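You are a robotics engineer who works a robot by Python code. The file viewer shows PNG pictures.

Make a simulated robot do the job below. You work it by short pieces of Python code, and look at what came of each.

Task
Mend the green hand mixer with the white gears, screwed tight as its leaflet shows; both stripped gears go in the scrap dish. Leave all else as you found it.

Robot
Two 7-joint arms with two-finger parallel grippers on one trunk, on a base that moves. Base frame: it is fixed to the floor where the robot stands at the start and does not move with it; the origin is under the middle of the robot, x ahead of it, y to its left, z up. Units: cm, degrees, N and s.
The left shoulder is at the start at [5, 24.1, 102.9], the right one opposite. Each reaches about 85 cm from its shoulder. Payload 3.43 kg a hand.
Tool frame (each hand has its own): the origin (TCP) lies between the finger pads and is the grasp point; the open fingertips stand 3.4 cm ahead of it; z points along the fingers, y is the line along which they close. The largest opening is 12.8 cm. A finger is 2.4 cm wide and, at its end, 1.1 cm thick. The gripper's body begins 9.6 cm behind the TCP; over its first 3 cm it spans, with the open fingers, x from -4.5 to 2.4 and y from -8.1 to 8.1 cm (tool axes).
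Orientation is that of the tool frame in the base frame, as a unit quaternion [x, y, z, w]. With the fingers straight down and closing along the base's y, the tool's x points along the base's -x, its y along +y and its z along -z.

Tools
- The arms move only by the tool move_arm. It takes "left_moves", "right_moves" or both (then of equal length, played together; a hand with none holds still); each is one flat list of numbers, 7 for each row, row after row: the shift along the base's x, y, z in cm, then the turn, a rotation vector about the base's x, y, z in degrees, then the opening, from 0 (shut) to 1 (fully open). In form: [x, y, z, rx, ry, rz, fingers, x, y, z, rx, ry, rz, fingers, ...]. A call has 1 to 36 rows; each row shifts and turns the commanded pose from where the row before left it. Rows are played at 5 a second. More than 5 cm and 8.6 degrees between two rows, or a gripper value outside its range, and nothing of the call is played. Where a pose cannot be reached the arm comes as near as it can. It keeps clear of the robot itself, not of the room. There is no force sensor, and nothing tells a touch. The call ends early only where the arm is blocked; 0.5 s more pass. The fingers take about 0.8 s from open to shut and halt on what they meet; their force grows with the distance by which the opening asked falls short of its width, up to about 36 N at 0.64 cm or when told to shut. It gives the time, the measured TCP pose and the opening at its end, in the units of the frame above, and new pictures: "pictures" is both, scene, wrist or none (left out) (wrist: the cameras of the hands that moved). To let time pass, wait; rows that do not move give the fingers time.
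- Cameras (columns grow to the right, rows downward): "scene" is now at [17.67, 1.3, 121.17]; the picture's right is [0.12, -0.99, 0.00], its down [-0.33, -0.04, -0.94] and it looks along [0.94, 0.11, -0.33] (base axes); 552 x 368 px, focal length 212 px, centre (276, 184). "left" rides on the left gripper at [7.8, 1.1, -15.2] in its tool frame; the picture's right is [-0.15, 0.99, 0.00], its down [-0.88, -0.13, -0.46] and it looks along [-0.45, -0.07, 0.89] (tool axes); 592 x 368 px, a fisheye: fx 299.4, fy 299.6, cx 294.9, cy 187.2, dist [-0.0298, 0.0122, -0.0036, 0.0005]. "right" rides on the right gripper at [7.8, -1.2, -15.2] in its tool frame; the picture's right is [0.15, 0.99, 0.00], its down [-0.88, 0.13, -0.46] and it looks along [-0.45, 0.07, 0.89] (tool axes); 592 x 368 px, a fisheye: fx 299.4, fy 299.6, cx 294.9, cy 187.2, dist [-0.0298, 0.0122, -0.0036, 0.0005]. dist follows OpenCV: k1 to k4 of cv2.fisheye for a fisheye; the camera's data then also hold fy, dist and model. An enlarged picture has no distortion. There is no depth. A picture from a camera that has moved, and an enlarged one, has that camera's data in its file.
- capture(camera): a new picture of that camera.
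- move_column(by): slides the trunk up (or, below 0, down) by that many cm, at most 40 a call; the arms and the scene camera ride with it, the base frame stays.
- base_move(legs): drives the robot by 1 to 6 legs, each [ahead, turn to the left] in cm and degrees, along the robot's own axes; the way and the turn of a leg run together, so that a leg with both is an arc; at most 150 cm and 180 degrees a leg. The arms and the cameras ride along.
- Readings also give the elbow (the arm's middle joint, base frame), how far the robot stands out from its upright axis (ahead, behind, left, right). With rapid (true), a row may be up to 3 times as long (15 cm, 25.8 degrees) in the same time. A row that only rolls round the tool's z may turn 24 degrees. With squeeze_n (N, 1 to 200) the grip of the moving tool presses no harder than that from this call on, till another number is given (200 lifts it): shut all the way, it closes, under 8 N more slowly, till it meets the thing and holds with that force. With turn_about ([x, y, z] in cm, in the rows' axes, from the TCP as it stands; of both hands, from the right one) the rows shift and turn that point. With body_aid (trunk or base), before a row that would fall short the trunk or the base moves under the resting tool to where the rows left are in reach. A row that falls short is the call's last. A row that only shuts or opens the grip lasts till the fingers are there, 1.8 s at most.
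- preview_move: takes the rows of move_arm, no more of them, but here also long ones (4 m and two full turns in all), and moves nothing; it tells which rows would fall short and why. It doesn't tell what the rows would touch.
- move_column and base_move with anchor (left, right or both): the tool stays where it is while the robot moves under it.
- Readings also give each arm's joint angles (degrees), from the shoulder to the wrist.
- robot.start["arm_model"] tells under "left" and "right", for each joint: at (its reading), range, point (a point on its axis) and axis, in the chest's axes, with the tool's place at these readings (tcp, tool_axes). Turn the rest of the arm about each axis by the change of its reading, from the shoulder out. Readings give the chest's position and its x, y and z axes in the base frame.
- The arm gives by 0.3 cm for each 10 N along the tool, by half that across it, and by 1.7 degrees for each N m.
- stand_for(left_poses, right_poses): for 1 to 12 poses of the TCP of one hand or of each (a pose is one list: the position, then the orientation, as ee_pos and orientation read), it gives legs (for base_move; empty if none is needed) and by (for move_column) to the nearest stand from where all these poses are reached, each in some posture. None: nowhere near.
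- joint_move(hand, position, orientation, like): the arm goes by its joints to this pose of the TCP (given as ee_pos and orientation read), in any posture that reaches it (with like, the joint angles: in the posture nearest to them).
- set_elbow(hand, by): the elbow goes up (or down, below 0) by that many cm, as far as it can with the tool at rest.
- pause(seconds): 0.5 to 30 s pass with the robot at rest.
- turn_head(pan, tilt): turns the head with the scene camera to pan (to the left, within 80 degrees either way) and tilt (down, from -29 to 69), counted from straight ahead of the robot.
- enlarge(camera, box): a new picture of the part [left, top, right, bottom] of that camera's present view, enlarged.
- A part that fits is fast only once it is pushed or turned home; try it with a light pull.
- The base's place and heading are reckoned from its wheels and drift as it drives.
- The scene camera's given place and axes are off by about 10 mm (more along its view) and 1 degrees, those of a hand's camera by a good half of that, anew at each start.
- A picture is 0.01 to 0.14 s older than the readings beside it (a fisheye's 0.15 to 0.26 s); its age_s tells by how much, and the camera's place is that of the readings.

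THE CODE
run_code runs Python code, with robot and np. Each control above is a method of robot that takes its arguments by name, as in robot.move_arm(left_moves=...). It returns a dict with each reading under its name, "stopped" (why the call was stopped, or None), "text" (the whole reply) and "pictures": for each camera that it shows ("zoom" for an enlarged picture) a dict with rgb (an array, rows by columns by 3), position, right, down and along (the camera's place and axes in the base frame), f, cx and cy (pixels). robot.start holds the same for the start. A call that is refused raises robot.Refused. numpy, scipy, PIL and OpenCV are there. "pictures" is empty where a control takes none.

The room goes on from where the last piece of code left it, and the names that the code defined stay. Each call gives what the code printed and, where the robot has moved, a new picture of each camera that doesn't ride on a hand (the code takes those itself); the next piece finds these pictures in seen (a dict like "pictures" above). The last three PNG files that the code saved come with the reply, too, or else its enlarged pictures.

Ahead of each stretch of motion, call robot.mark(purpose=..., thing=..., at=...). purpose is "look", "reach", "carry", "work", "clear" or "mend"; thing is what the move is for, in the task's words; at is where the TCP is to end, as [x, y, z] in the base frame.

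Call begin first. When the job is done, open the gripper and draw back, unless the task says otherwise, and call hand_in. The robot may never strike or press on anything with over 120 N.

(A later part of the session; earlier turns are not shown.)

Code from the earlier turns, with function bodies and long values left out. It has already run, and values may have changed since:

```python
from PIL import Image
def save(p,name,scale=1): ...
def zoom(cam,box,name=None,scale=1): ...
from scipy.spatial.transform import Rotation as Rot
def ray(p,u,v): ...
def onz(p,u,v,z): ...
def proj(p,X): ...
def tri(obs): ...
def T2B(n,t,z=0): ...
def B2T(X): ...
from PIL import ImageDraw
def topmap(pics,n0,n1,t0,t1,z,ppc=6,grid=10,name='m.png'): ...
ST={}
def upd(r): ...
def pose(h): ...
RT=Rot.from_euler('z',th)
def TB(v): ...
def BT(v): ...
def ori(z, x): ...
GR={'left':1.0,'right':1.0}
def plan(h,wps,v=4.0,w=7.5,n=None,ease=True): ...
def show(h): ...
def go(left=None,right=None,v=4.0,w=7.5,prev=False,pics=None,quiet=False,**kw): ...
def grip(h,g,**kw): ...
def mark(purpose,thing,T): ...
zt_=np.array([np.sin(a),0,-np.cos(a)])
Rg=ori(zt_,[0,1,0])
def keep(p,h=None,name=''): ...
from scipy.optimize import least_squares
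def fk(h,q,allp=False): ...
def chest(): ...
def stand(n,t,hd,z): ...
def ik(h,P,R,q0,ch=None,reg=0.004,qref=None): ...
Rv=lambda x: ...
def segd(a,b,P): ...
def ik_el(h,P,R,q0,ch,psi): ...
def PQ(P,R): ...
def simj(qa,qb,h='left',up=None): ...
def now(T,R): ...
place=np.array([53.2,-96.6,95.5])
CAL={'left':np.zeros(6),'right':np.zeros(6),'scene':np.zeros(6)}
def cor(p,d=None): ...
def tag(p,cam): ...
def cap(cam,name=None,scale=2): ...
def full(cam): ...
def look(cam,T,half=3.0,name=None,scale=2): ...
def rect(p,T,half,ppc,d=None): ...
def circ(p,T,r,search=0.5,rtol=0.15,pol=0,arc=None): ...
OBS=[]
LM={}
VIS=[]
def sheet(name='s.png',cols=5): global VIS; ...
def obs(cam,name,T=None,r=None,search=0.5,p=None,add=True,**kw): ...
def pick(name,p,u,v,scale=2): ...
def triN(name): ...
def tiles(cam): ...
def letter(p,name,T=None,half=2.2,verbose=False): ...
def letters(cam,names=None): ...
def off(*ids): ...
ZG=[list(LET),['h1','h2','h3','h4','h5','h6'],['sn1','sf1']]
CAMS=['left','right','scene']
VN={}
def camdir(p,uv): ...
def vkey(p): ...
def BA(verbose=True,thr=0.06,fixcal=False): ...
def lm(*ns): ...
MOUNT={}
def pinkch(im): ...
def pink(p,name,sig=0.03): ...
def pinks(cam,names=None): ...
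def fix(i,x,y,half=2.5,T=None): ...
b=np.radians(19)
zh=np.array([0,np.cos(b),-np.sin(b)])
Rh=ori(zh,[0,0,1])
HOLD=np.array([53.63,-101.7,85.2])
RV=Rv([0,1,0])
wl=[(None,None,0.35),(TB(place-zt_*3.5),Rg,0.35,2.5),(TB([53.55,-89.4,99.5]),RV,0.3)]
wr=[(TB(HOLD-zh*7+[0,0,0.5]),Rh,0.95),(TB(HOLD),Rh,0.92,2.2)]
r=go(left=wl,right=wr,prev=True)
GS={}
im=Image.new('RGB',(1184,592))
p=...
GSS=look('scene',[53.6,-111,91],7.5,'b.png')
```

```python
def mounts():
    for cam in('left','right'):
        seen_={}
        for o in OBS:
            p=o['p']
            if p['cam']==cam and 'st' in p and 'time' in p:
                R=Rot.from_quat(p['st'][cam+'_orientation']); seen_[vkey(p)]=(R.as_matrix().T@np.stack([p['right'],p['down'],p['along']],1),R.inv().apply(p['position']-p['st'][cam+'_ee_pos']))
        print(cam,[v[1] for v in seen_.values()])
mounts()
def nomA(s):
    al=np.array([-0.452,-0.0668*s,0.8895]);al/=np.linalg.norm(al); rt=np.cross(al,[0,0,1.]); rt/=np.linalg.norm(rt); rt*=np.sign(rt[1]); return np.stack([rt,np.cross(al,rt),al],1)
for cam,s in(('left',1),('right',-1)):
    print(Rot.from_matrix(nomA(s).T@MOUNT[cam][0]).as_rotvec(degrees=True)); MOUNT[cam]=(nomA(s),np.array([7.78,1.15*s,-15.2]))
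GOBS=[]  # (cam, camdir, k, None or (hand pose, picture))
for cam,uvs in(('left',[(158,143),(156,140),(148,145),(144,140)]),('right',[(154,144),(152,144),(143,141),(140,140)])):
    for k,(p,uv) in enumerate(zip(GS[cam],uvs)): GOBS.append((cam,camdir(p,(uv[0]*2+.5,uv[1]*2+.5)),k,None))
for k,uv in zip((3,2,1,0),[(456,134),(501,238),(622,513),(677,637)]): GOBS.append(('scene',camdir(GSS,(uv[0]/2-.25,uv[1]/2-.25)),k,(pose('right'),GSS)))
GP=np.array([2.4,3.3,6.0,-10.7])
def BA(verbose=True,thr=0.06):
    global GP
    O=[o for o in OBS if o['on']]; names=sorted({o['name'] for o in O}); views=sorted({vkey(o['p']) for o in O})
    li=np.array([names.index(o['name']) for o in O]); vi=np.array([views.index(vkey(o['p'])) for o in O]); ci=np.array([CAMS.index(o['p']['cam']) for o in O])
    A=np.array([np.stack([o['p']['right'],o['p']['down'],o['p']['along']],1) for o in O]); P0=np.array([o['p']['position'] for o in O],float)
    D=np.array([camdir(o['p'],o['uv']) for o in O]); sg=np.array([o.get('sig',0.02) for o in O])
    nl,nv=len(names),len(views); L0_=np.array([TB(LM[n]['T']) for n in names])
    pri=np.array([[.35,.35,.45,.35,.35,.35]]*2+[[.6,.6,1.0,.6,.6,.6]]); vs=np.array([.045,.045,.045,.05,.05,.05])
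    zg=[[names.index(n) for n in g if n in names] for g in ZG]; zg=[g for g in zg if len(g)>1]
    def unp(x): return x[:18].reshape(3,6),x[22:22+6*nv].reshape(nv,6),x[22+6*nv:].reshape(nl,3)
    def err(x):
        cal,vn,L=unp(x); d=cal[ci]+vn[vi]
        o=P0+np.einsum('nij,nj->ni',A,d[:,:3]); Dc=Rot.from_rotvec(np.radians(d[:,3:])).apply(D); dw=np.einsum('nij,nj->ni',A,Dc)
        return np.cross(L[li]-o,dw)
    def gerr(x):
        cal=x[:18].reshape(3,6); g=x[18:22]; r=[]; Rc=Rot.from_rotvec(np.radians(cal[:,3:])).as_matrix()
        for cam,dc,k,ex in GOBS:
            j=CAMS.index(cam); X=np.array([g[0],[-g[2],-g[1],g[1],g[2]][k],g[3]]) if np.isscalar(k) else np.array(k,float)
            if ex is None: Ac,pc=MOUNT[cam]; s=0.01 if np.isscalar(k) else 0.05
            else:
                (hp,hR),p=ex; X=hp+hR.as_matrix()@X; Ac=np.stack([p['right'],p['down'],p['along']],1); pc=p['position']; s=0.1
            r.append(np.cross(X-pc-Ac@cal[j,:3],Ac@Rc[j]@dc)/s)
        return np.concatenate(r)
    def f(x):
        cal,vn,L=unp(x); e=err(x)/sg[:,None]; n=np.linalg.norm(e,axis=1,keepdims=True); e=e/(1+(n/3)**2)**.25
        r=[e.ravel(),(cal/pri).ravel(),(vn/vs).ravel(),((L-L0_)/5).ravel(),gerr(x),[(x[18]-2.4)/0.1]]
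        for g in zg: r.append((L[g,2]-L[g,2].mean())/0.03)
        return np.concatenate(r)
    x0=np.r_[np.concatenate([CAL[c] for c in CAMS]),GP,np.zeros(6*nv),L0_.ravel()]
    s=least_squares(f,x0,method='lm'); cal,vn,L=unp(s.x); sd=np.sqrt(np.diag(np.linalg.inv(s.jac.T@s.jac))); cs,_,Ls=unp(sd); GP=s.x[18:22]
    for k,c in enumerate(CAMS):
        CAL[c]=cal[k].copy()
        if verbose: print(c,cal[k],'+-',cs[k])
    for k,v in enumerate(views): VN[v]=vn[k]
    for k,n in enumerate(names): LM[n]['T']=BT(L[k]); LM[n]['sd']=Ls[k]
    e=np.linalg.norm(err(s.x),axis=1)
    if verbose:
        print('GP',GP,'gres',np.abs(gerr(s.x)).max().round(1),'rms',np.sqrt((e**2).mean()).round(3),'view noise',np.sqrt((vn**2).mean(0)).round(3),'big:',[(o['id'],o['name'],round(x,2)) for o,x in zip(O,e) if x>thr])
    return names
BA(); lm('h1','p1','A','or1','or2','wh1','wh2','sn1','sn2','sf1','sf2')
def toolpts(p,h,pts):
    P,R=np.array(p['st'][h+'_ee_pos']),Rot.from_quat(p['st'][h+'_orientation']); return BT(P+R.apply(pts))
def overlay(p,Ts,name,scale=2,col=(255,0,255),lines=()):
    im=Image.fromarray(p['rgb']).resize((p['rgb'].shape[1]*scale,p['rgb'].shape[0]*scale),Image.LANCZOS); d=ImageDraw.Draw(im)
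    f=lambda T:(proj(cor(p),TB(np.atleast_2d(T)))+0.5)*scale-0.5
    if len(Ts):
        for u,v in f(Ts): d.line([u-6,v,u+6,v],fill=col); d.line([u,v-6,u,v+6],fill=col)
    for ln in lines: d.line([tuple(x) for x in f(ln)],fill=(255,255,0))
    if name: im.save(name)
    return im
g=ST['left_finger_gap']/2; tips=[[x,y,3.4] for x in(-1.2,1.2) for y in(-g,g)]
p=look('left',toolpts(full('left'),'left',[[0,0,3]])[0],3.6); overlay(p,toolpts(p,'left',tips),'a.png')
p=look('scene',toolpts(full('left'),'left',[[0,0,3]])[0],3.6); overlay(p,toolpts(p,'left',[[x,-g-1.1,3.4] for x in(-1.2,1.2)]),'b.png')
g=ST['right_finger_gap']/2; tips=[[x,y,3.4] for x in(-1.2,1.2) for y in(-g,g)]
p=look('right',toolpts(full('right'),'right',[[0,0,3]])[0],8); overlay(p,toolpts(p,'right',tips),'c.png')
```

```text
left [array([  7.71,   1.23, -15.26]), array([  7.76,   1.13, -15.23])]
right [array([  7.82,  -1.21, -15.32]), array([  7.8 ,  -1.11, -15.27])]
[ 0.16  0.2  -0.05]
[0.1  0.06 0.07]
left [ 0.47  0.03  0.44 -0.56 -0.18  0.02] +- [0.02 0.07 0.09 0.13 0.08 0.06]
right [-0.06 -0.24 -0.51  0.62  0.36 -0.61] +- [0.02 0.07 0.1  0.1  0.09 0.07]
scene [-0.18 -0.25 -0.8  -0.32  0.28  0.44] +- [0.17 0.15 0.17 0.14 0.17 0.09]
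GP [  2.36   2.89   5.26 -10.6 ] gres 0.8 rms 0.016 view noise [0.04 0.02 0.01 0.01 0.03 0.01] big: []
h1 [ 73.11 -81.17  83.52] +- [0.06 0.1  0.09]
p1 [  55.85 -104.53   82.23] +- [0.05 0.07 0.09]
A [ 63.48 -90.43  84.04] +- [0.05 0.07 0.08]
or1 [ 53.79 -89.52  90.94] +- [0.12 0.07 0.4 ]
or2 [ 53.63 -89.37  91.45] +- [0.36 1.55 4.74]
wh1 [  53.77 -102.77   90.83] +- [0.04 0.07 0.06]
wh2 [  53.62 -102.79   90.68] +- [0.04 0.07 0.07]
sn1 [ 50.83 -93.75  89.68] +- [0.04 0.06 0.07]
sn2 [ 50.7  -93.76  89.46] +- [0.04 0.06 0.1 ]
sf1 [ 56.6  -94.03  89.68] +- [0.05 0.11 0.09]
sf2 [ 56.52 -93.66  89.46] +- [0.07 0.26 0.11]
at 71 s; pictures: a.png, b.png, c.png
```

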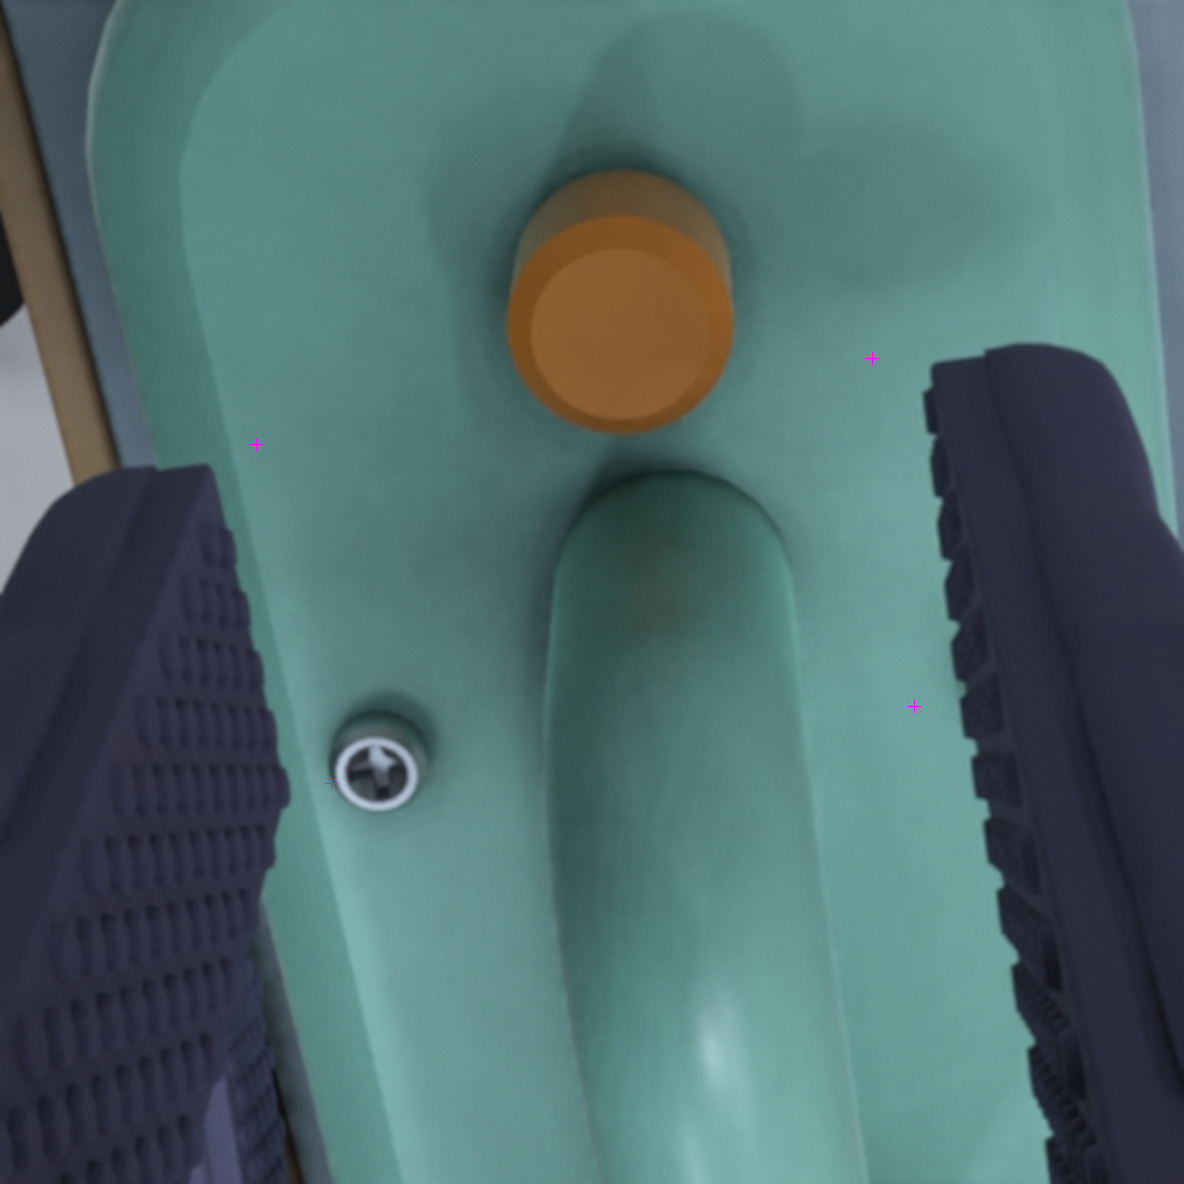

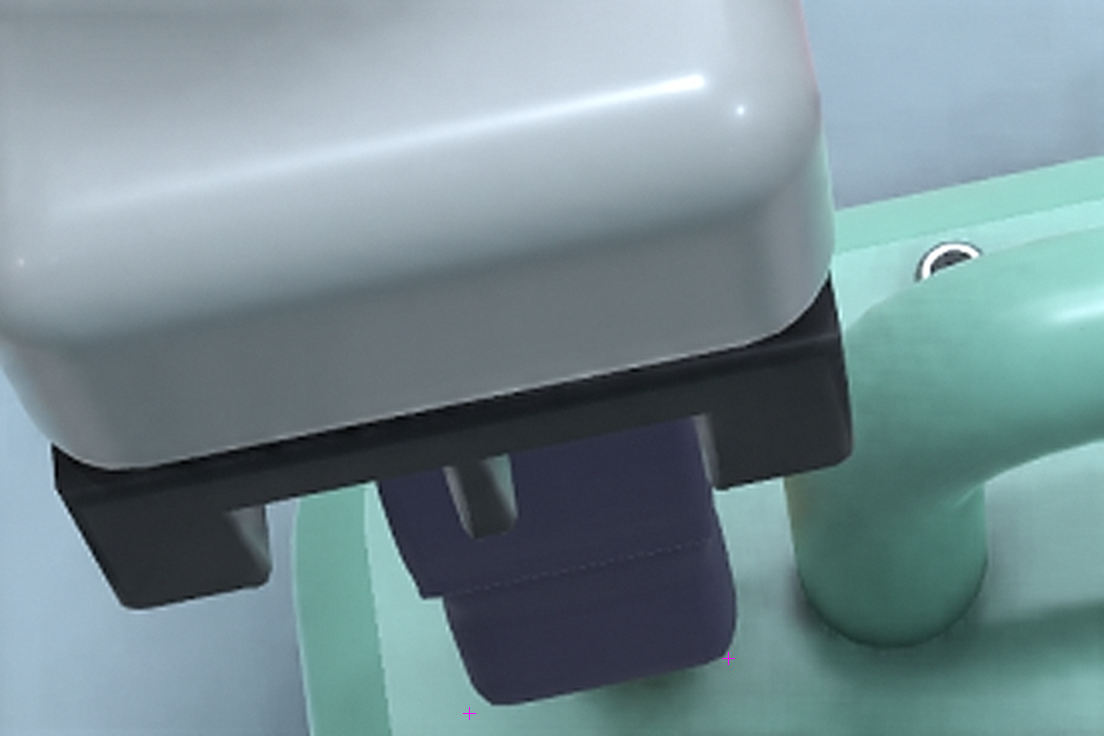

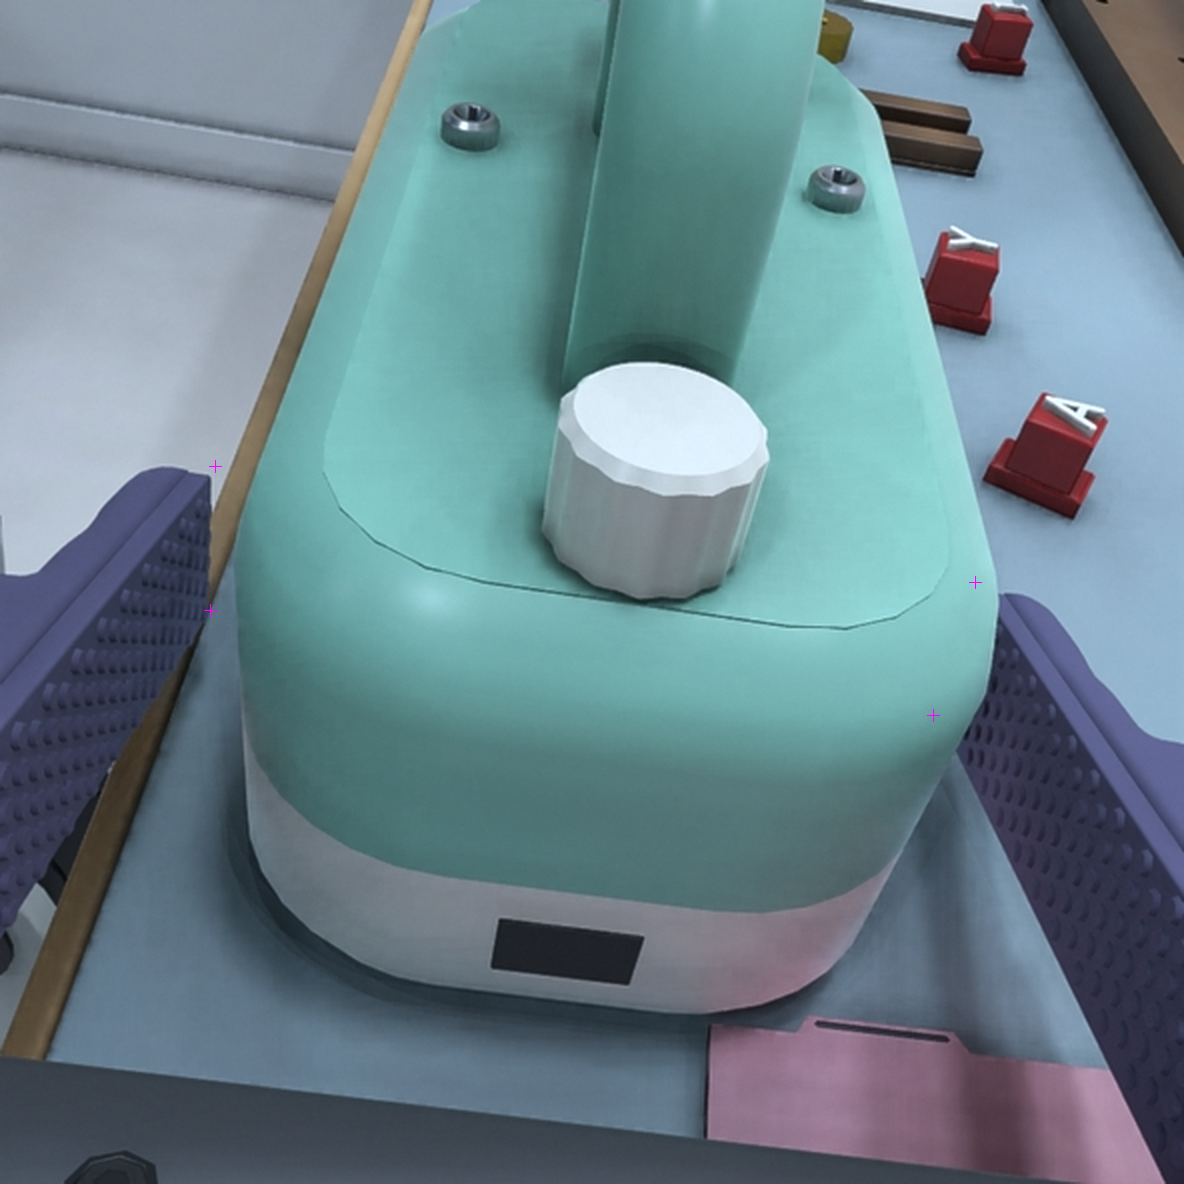

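```python
mark('work','hold the mixer by its lower housing',HOLD)
grip('right',0.0); show('right'); show('left')
for n in('or','wh','sn','sf'): LM[n+'3']=dict(LM[n+'2'])
ZG.append(['sn3','sf3']); LM['or3']['T']=np.array([53.63,-89.45,90.9])
obs('left','or3',r=0.7,rtol=0.08);obs('left','sn3',r=0.29,rtol=0.1)
obs('right','wh3',r=0.92,rtol=0.08);obs('right','sn3',r=0.28,rtol=0.1,search=1.0);obs('right','sf3',r=0.28,rtol=0.1,search=1.0)
obs('scene','wh3',r=0.92,rtol=0.08);obs('scene','sn3',r=0.29,rtol=0.1)
sheet('b.png')
g=ST['left_finger_gap']/2; tips=[[x,y,3.4] for x in(-1.2,1.2) for y in(-g,g)]
p=look('left',toolpts(full('left'),'left',[[0,0,3]])[0],3.6); overlay(p,toolpts(p,'left',tips),'a.png')
g=ST['right_finger_gap']/2; tips=[[x,y,3.4] for x in(-1.2,1.2) for y in(-g,g)]
p=look('right',toolpts(full('right'),'right',[[0,0,3]])[0],8); overlay(p,toolpts(p,'right',tips),'c.png')
```

```text
right gap 9.17 None
right T [  53.57 -101.81   85.36] z [ 0.    0.95 -0.32] x [-0.    0.32  0.95] gap 9.17 q [64.9, 58.7, -116.9, 100.8, -2.9, 39.3, -136.0] elb [  39.32 -140.23  114.13]
left T [ 53.49 -89.36  99.42] z [ 0.01 -0.01 -1.  ] x [ 0.    1.   -0.01] gap 3.89 q [91.0, 18.0, -89.5, 119.3, 91.0, -90.0, 15.2] elb [ 59.24 -59.49 122.68]
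99 left or3 [ 53.6 -89.5  90.9] r 0.7 s 2.41
100 left sn3 [ 50.71 -93.71  89.46] r 0.285 s 5.92
101 right wh3 [  53.59 -102.83   90.68] r 0.949 s 5.8
102 right sn3 [ 50.66 -93.79  89.46] r 0.287 s 4.64
103 right sf3 [ 56.47 -93.73  89.46] r 0.29 s 4.37
104 scene wh3 [  53.61 -102.81   90.68] r 0.957 s 4.65
105 scene sn3 [ 50.69 -93.78  89.46] r 0.286 s 7.05
at 72 s; pictures: scene, b.png, a.png, c.png
```

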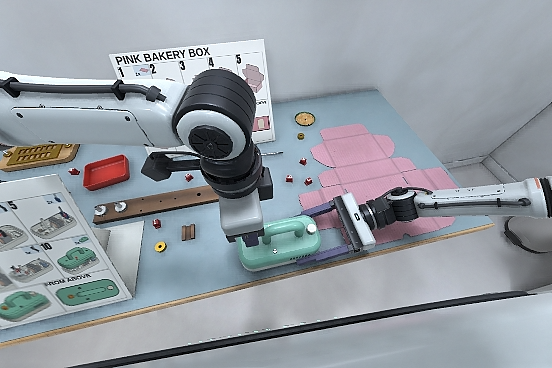

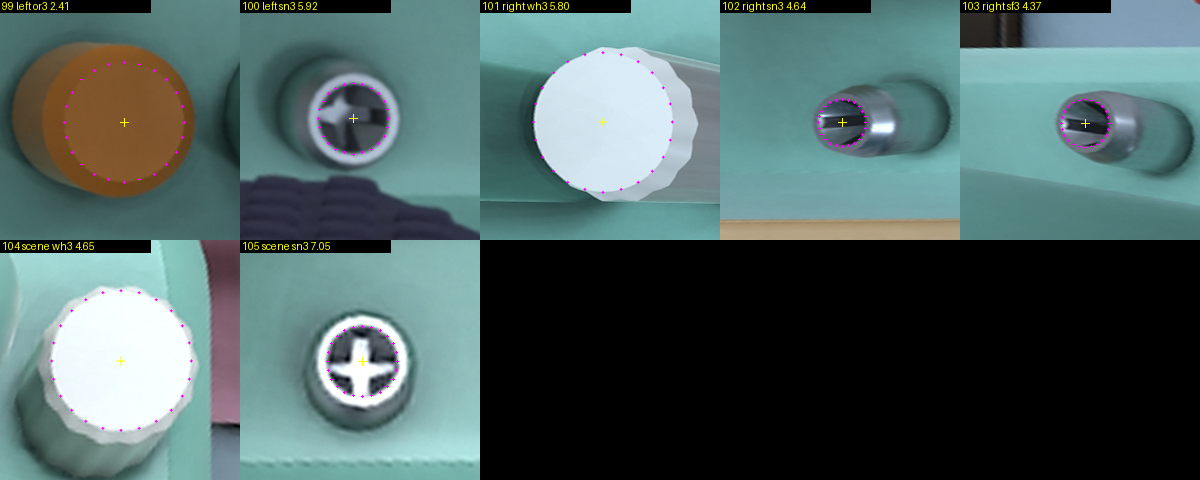

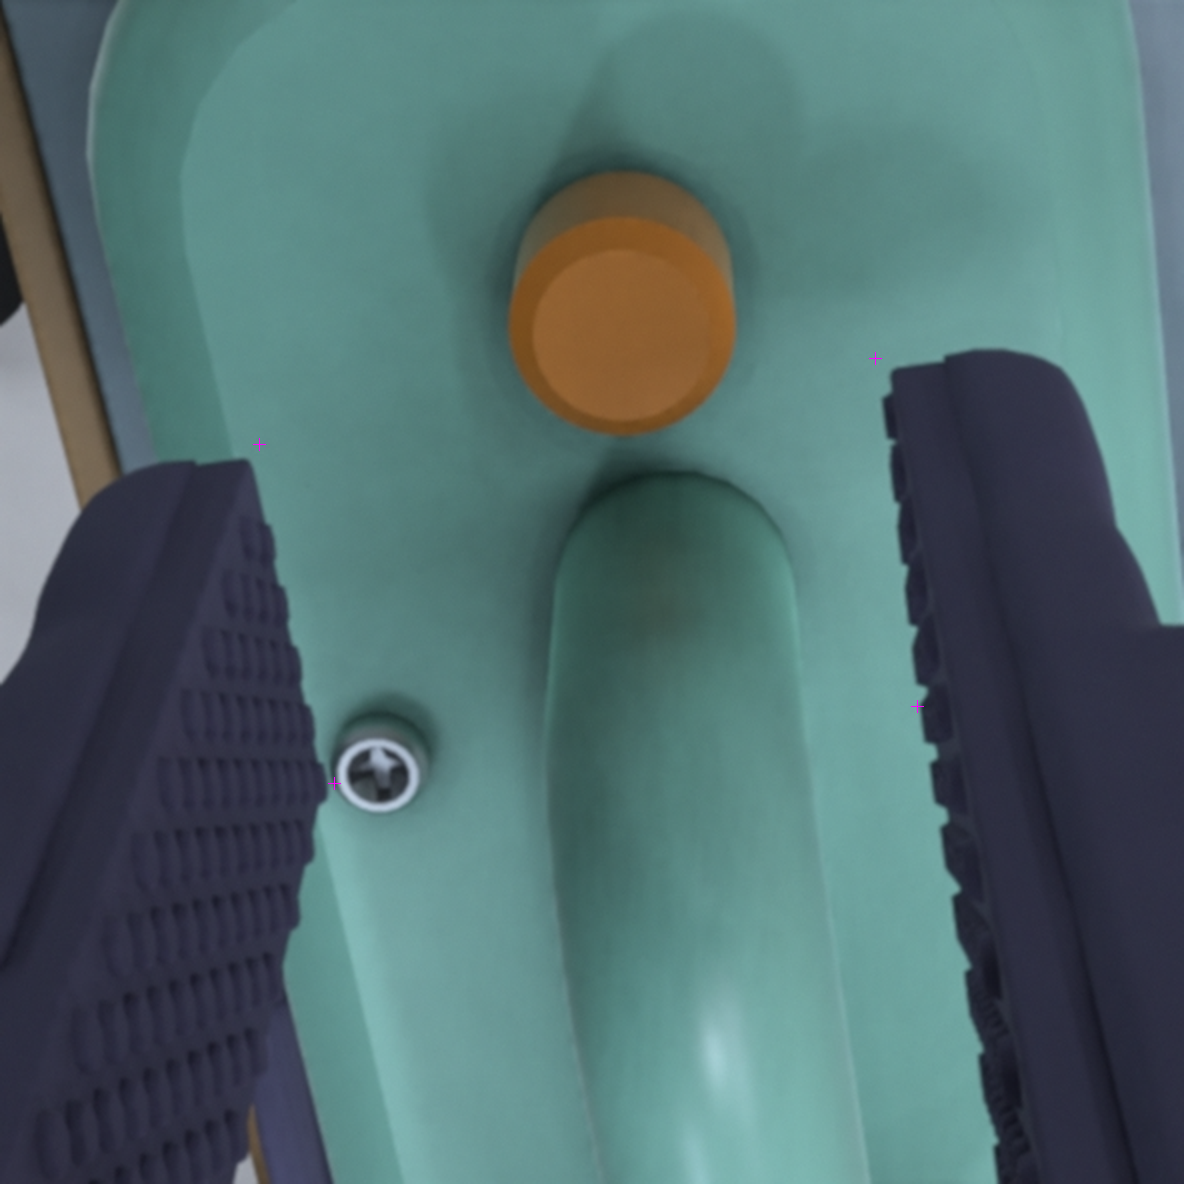

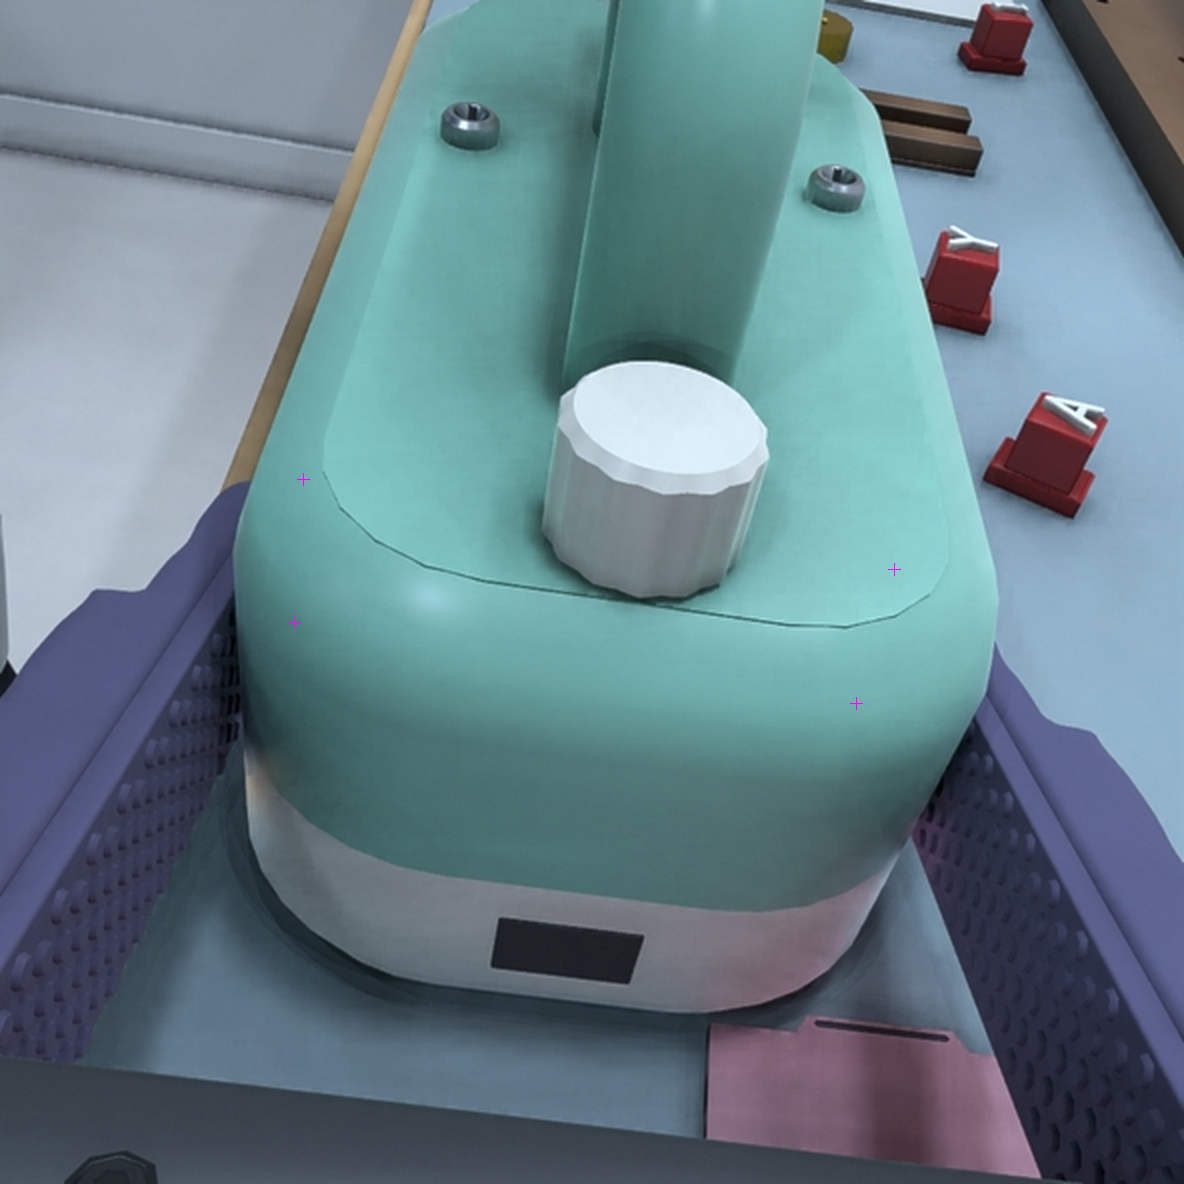

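```python
def show(h):
    p,R=pose(h); M=(RT.inv()*R).as_matrix()
    f=lambda v,k=2:'['+' '.join(f'{x:.{k}f}' for x in v)+']'
    print(h,'T',f(BT(p)),'z',f(M[:,2],3),'x',f(M[:,0],3),'gap',ST[h+'_finger_gap'],'q',f(ST[h+'_joint angles'],0),'elb',f(BT(ST[h+'_elbow']),0),'t',ST['time_s'])
def rel(h,ds,g=None,quiet=False,**kw):
    g=GR[h] if g is None else g; rows=[]
    for d in ds: rows+=[*TB(d[:3]),*(TB(d[3:6]) if len(d)>3 else (0,0,0)),g]
    r=upd(robot.move_arm(**{h+'_moves':[float(x) for x in rows]},**kw)); GR[h]=g
    if r['stopped']: print('STOPPED',r['stopped'])
    if not quiet: show(h)
    return r
def Tp(h): return BT(pose(h)[0])
G={}
mark('reach','the orange button',[53.6,-89.5,92.85])
go(left=[(TB([53.6,-89.5,92.85]),RV,0.3)],v=2.5)
grip('left',0.0); show('left'); G['or']=pose('left')
obs('left','or3',r=0.7,rtol=0.08); look('left',[53.6,-89.5,90.5],3,'a.png',1); sheet('b.png')
mark('work','pull off the orange button',[53.6,-89.5,95.3])
rel('left',[(0,0,.3),(0,0,.4),(0,0,.5),(0,0,.6),(0,0,.6)]); show('right')
look('left',[53.6,-89.5,91],4,'c.png',1)
```

```text
left T [53.63 -89.36 93.03] z [0.001 -0.004 -1.000] x [-0.007 1.000 -0.004] gap 3.89 q [84 17 -96 117 82 -85 15] elb [59 -60 119] t 73.2
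left gap 1.67 None
left T [53.63 -89.36 93.05] z [0.001 -0.004 -1.000] x [0.002 1.000 -0.004] gap 1.67 q [84 17 -96 117 82 -85 14] elb [59 -60 119] t 74.1
106 left or3 [ 53.64 -89.59  90.9 ] r 0.705 s 2.87
left T [53.64 -89.55 95.31] z [0.003 -0.005 -1.000] x [0.002 1.000 -0.005] gap 1.67 q [88 18 -94 118 86 -86 15] elb [60 -60 121] t 75.6
right T [53.58 -101.79 85.37] z [0.006 0.945 -0.326] x [0.000 0.326 0.945] gap 9.17 q [66 59 -117 102 -3 39 -135] elb [39 -140 114] t 75.6
at 76 s; pictures: scene, a.png, b.png, c.png
```

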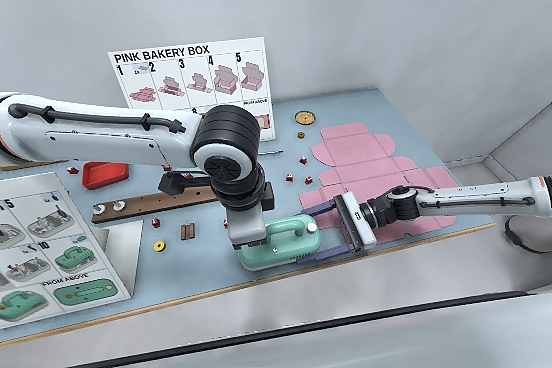

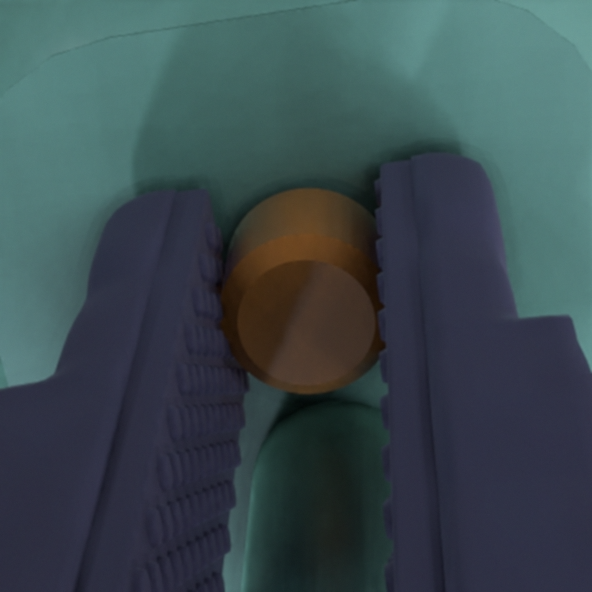

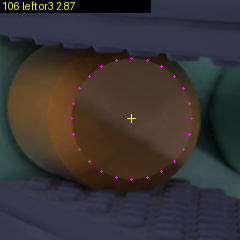

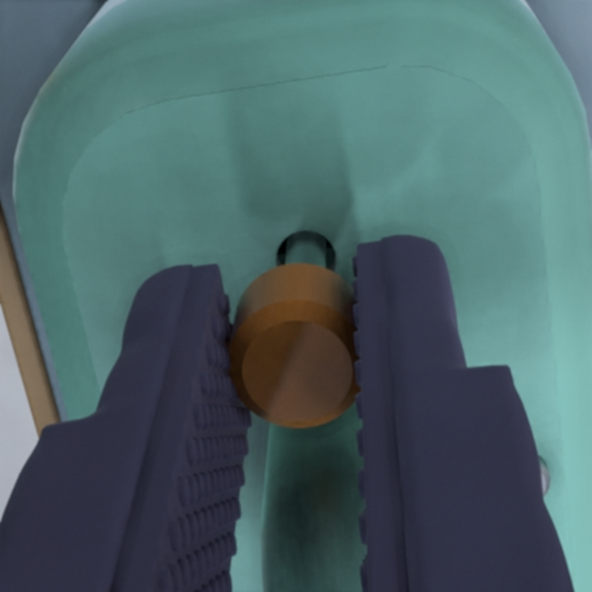

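```python
ZT=82.08
obs('left','oh3',[53.6,-89.45,89.05],0.42,search=0.3,rtol=0.2,arc=(100,260)); 
OFFK=93.04-89.3   # TCP above the button's lower rim (to be refined)
P_or=np.array([65.6,-87.0,ZT+OFFK])
mark('carry','the orange button',P_or)
go(left=[(TB([54.5,-89.2,97]),RV,0),(TB([62,-87.6,94]),RV,0),(TB(P_or+[0,0,2.5]),RV,0),(TB(P_or+[0,0,0.7]),RV,0,1.5)],v=3.5)
look('right',P_or-[0,0,2.8],3,'a.png',2); look('left',P_or-[0,0,2.8],4,'b.png',1); sheet('c.png')
```

```text
107 left oh3 [ 53.68 -89.54  89.05] r 0.452 s 4.29
left T [65.52 -87.02 86.50] z [-0.009 0.006 -1.000] x [-0.005 1.000 0.006] gap 1.67 q [80 20 -99 94 80 -79 -10] elb [59 -59 117] t 77.5
at 78 s; pictures: scene, a.png, b.png, c.png
```

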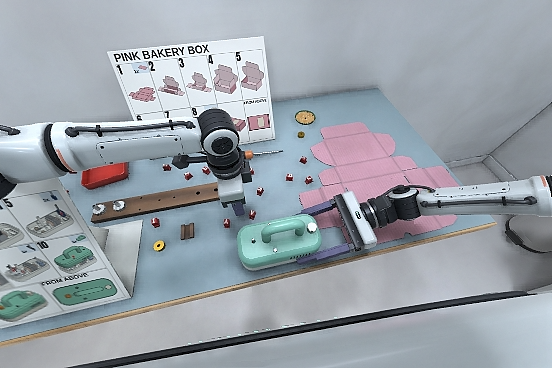

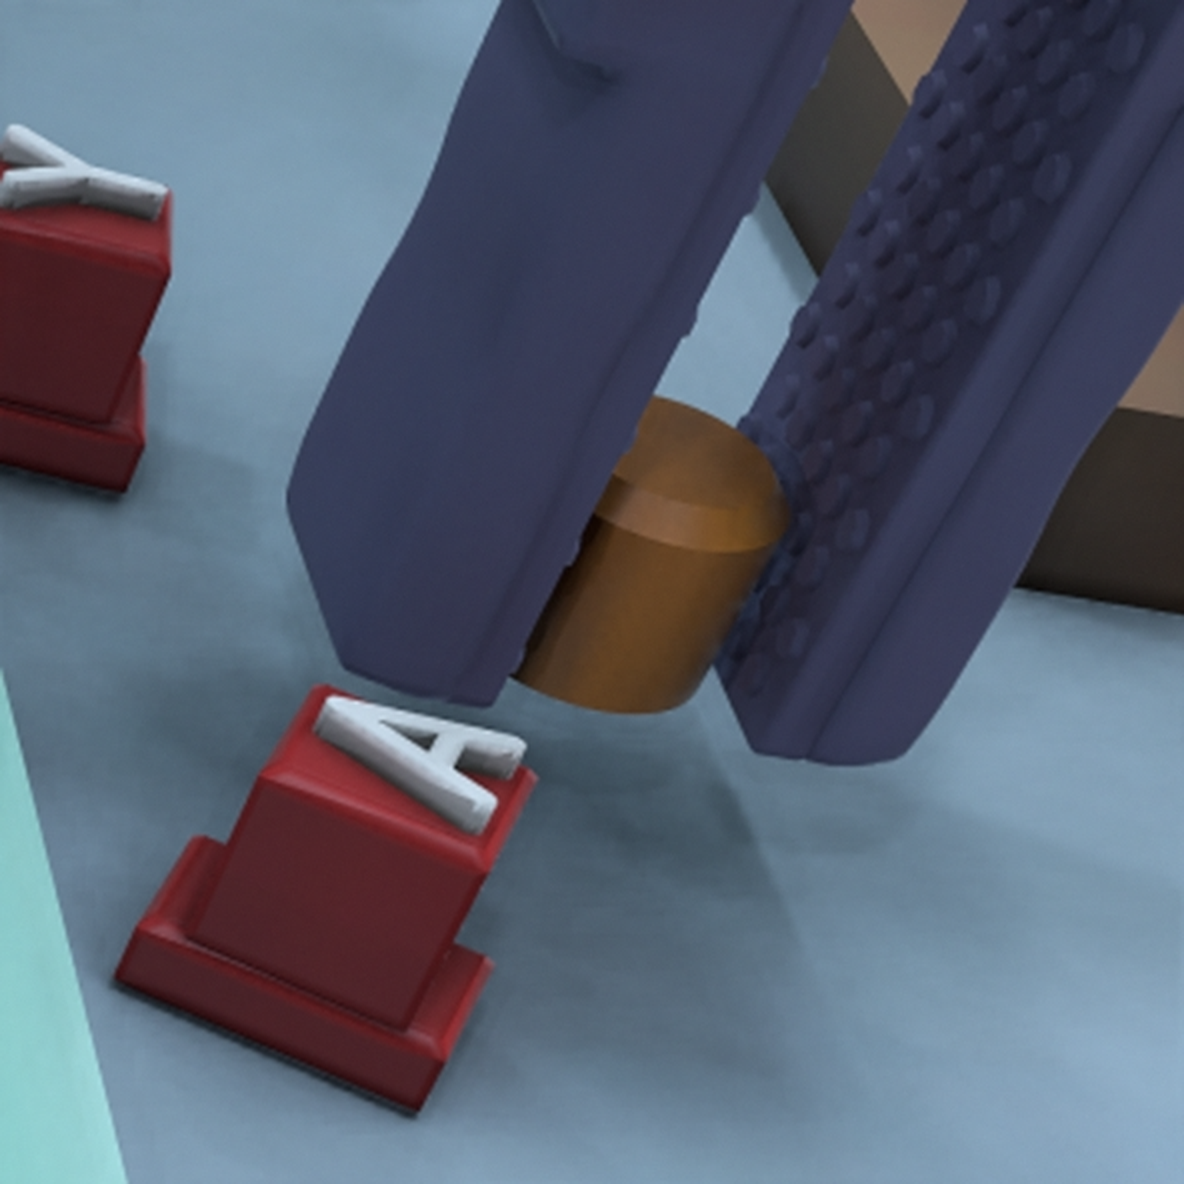

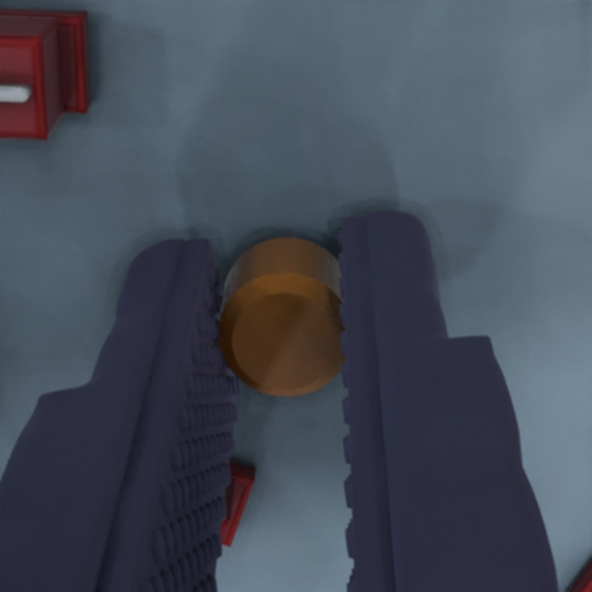

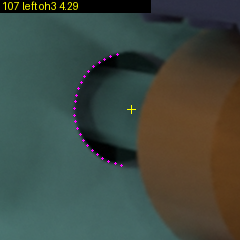

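```python
def onaxis(p,C_,nt):
    """slide along the ray through C_ to the point nearest the upright axis at nt"""
    o=BT(cor(p)['position']); d=C_-o; s=((np.array(nt[:2])-o[:2])@d[:2])/(d[:2]@d[:2]); X=o+s*d; return X,np.linalg.norm(X[:2]-nt[:2])
def ring(T,r,n=48,a0=0,a1=360):
    a=np.radians(np.linspace(a0,a1,n)); return np.array(T)+np.stack([r*np.cos(a),r*np.sin(a),0*a],1)
p=look('right',P_or-[0,0,2.8],3); ax=Tp('left')+[0,-0.15,0]
C_,rr,s,vis=circ(p,[ax[0],ax[1],82.9],0.87,search=0.8,rtol=0.02,arc=(-70,10)); print(onaxis(p,C_,ax)); VIS.append(('bot',vis))
C_,rr,s,vis=circ(p,[ax[0],ax[1],84.5],0.7,search=0.8,rtol=0.02,arc=(-150,30)); print(onaxis(p,C_,ax)); VIS.append(('top',vis))
sheet('b.png')
overlay(p,toolpts(p,'left',[[-1.2,y,3.4] for y in(-.85,.85)]),'a.png',lines=[ring([ax[0],ax[1],82.9],.87),ring([ax[0],ax[1],84.6],.7)])
```

```text
(array([ 65.68, -87.25,  83.03]), np.float64(0.17426775164800357))
(array([ 65.66, -87.24,  84.53]), np.float64(0.14850052433539526))
at 78 s; pictures: b.png, a.png
```

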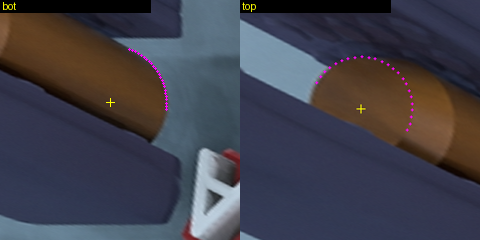

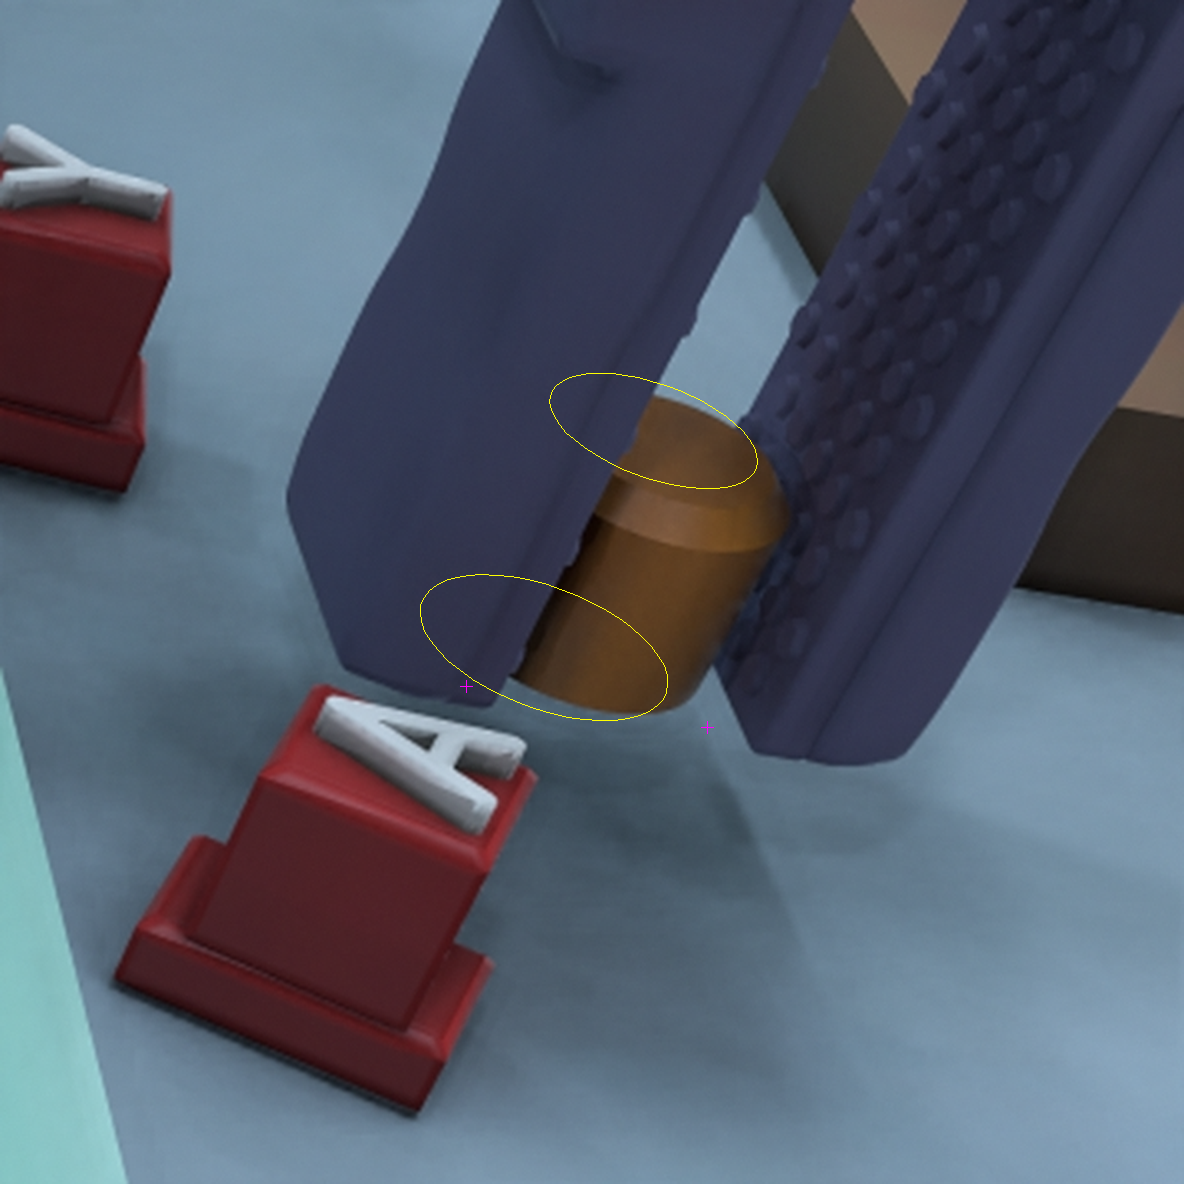

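```python
def three(h):
    p,R=pose(h); F=cap(h); A,pc=MOUNT[h]; Rp=np.stack([F['right'],F['down'],F['along']],1)@A.T; pp=F['position']-Rp@pc
    c,C=chest(); q,M=fk(h,ST[h+'_joint angles']); f=lambda v:' '.join(f'{x:.3f}' for x in v)
    print(' read',f(BT(p)),'| pic',f(BT(pp)),f(BT(Rp[:,2])),'| fk',f(BT(c+C@q)),f(BT(C@M[:,2])),'chest',c)
three('left')
rel('left',[(0,0,-.5),(0,0,-.25),(0,0,-.13)]); three('left'); G['or_park']=pose('left')
mark('clear','the orange button',Tp('left')+[0,0,5]); grip('left',0.27)
look('right',P_or-[0,0,2.8],3,'a.png',1)
mark('reach','the white knob',[53.6,-103.0,93])
P=Tp('left')
go(left=[(TB(P+[0,0,4]),RV,0.27),(TB([61,-95,98]),RV,0.27),(TB([55,-103.2,98.5]),RV,0.27),(TB([53.6,-103.1,96]),RV,0.27,2.5)],v=3.5)
three('left'); cap('left','b.png'); cap('right','c.png')
```

```text
read 65.525 -87.023 86.500 | pic 65.522 -86.898 86.532 -0.005 0.007 -1.000 | fk 65.641 -86.845 86.495 -0.007 0.006 -1.000 chest [ 56.22 -72.44 121.7 ]
left T [65.60 -87.02 85.60] z [-0.004 0.007 -1.000] x [-0.005 1.000 0.007] gap 1.67 q [80 20 -100 94 79 -78 -10] elb [58 -59 116] t 79.1
 read 65.601 -87.023 85.600 | pic 65.590 -87.014 85.656 -0.007 0.005 -1.000 | fk 65.699 -86.965 85.712 -0.003 0.006 -1.000 chest [ 56.21 -72.44 121.7 ]
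left gap 3.48 None
left T [53.54 -102.97 96.03] z [0.003 -0.001 -1.000] x [0.002 1.000 -0.001] gap 3.48 q [87 -7 -93 92 87 -87 14] elb [59 -73 121] t 83.7
 read 53.539 -102.972 96.030 | pic 53.568 -102.833 95.935 0.004 0.001 -1.000 | fk 53.634 -102.874 95.971 0.004 0.001 -1.000 chest [ 56.27 -72.48 122.68]
at 84 s; pictures: scene, a.png, b.png, c.png
```

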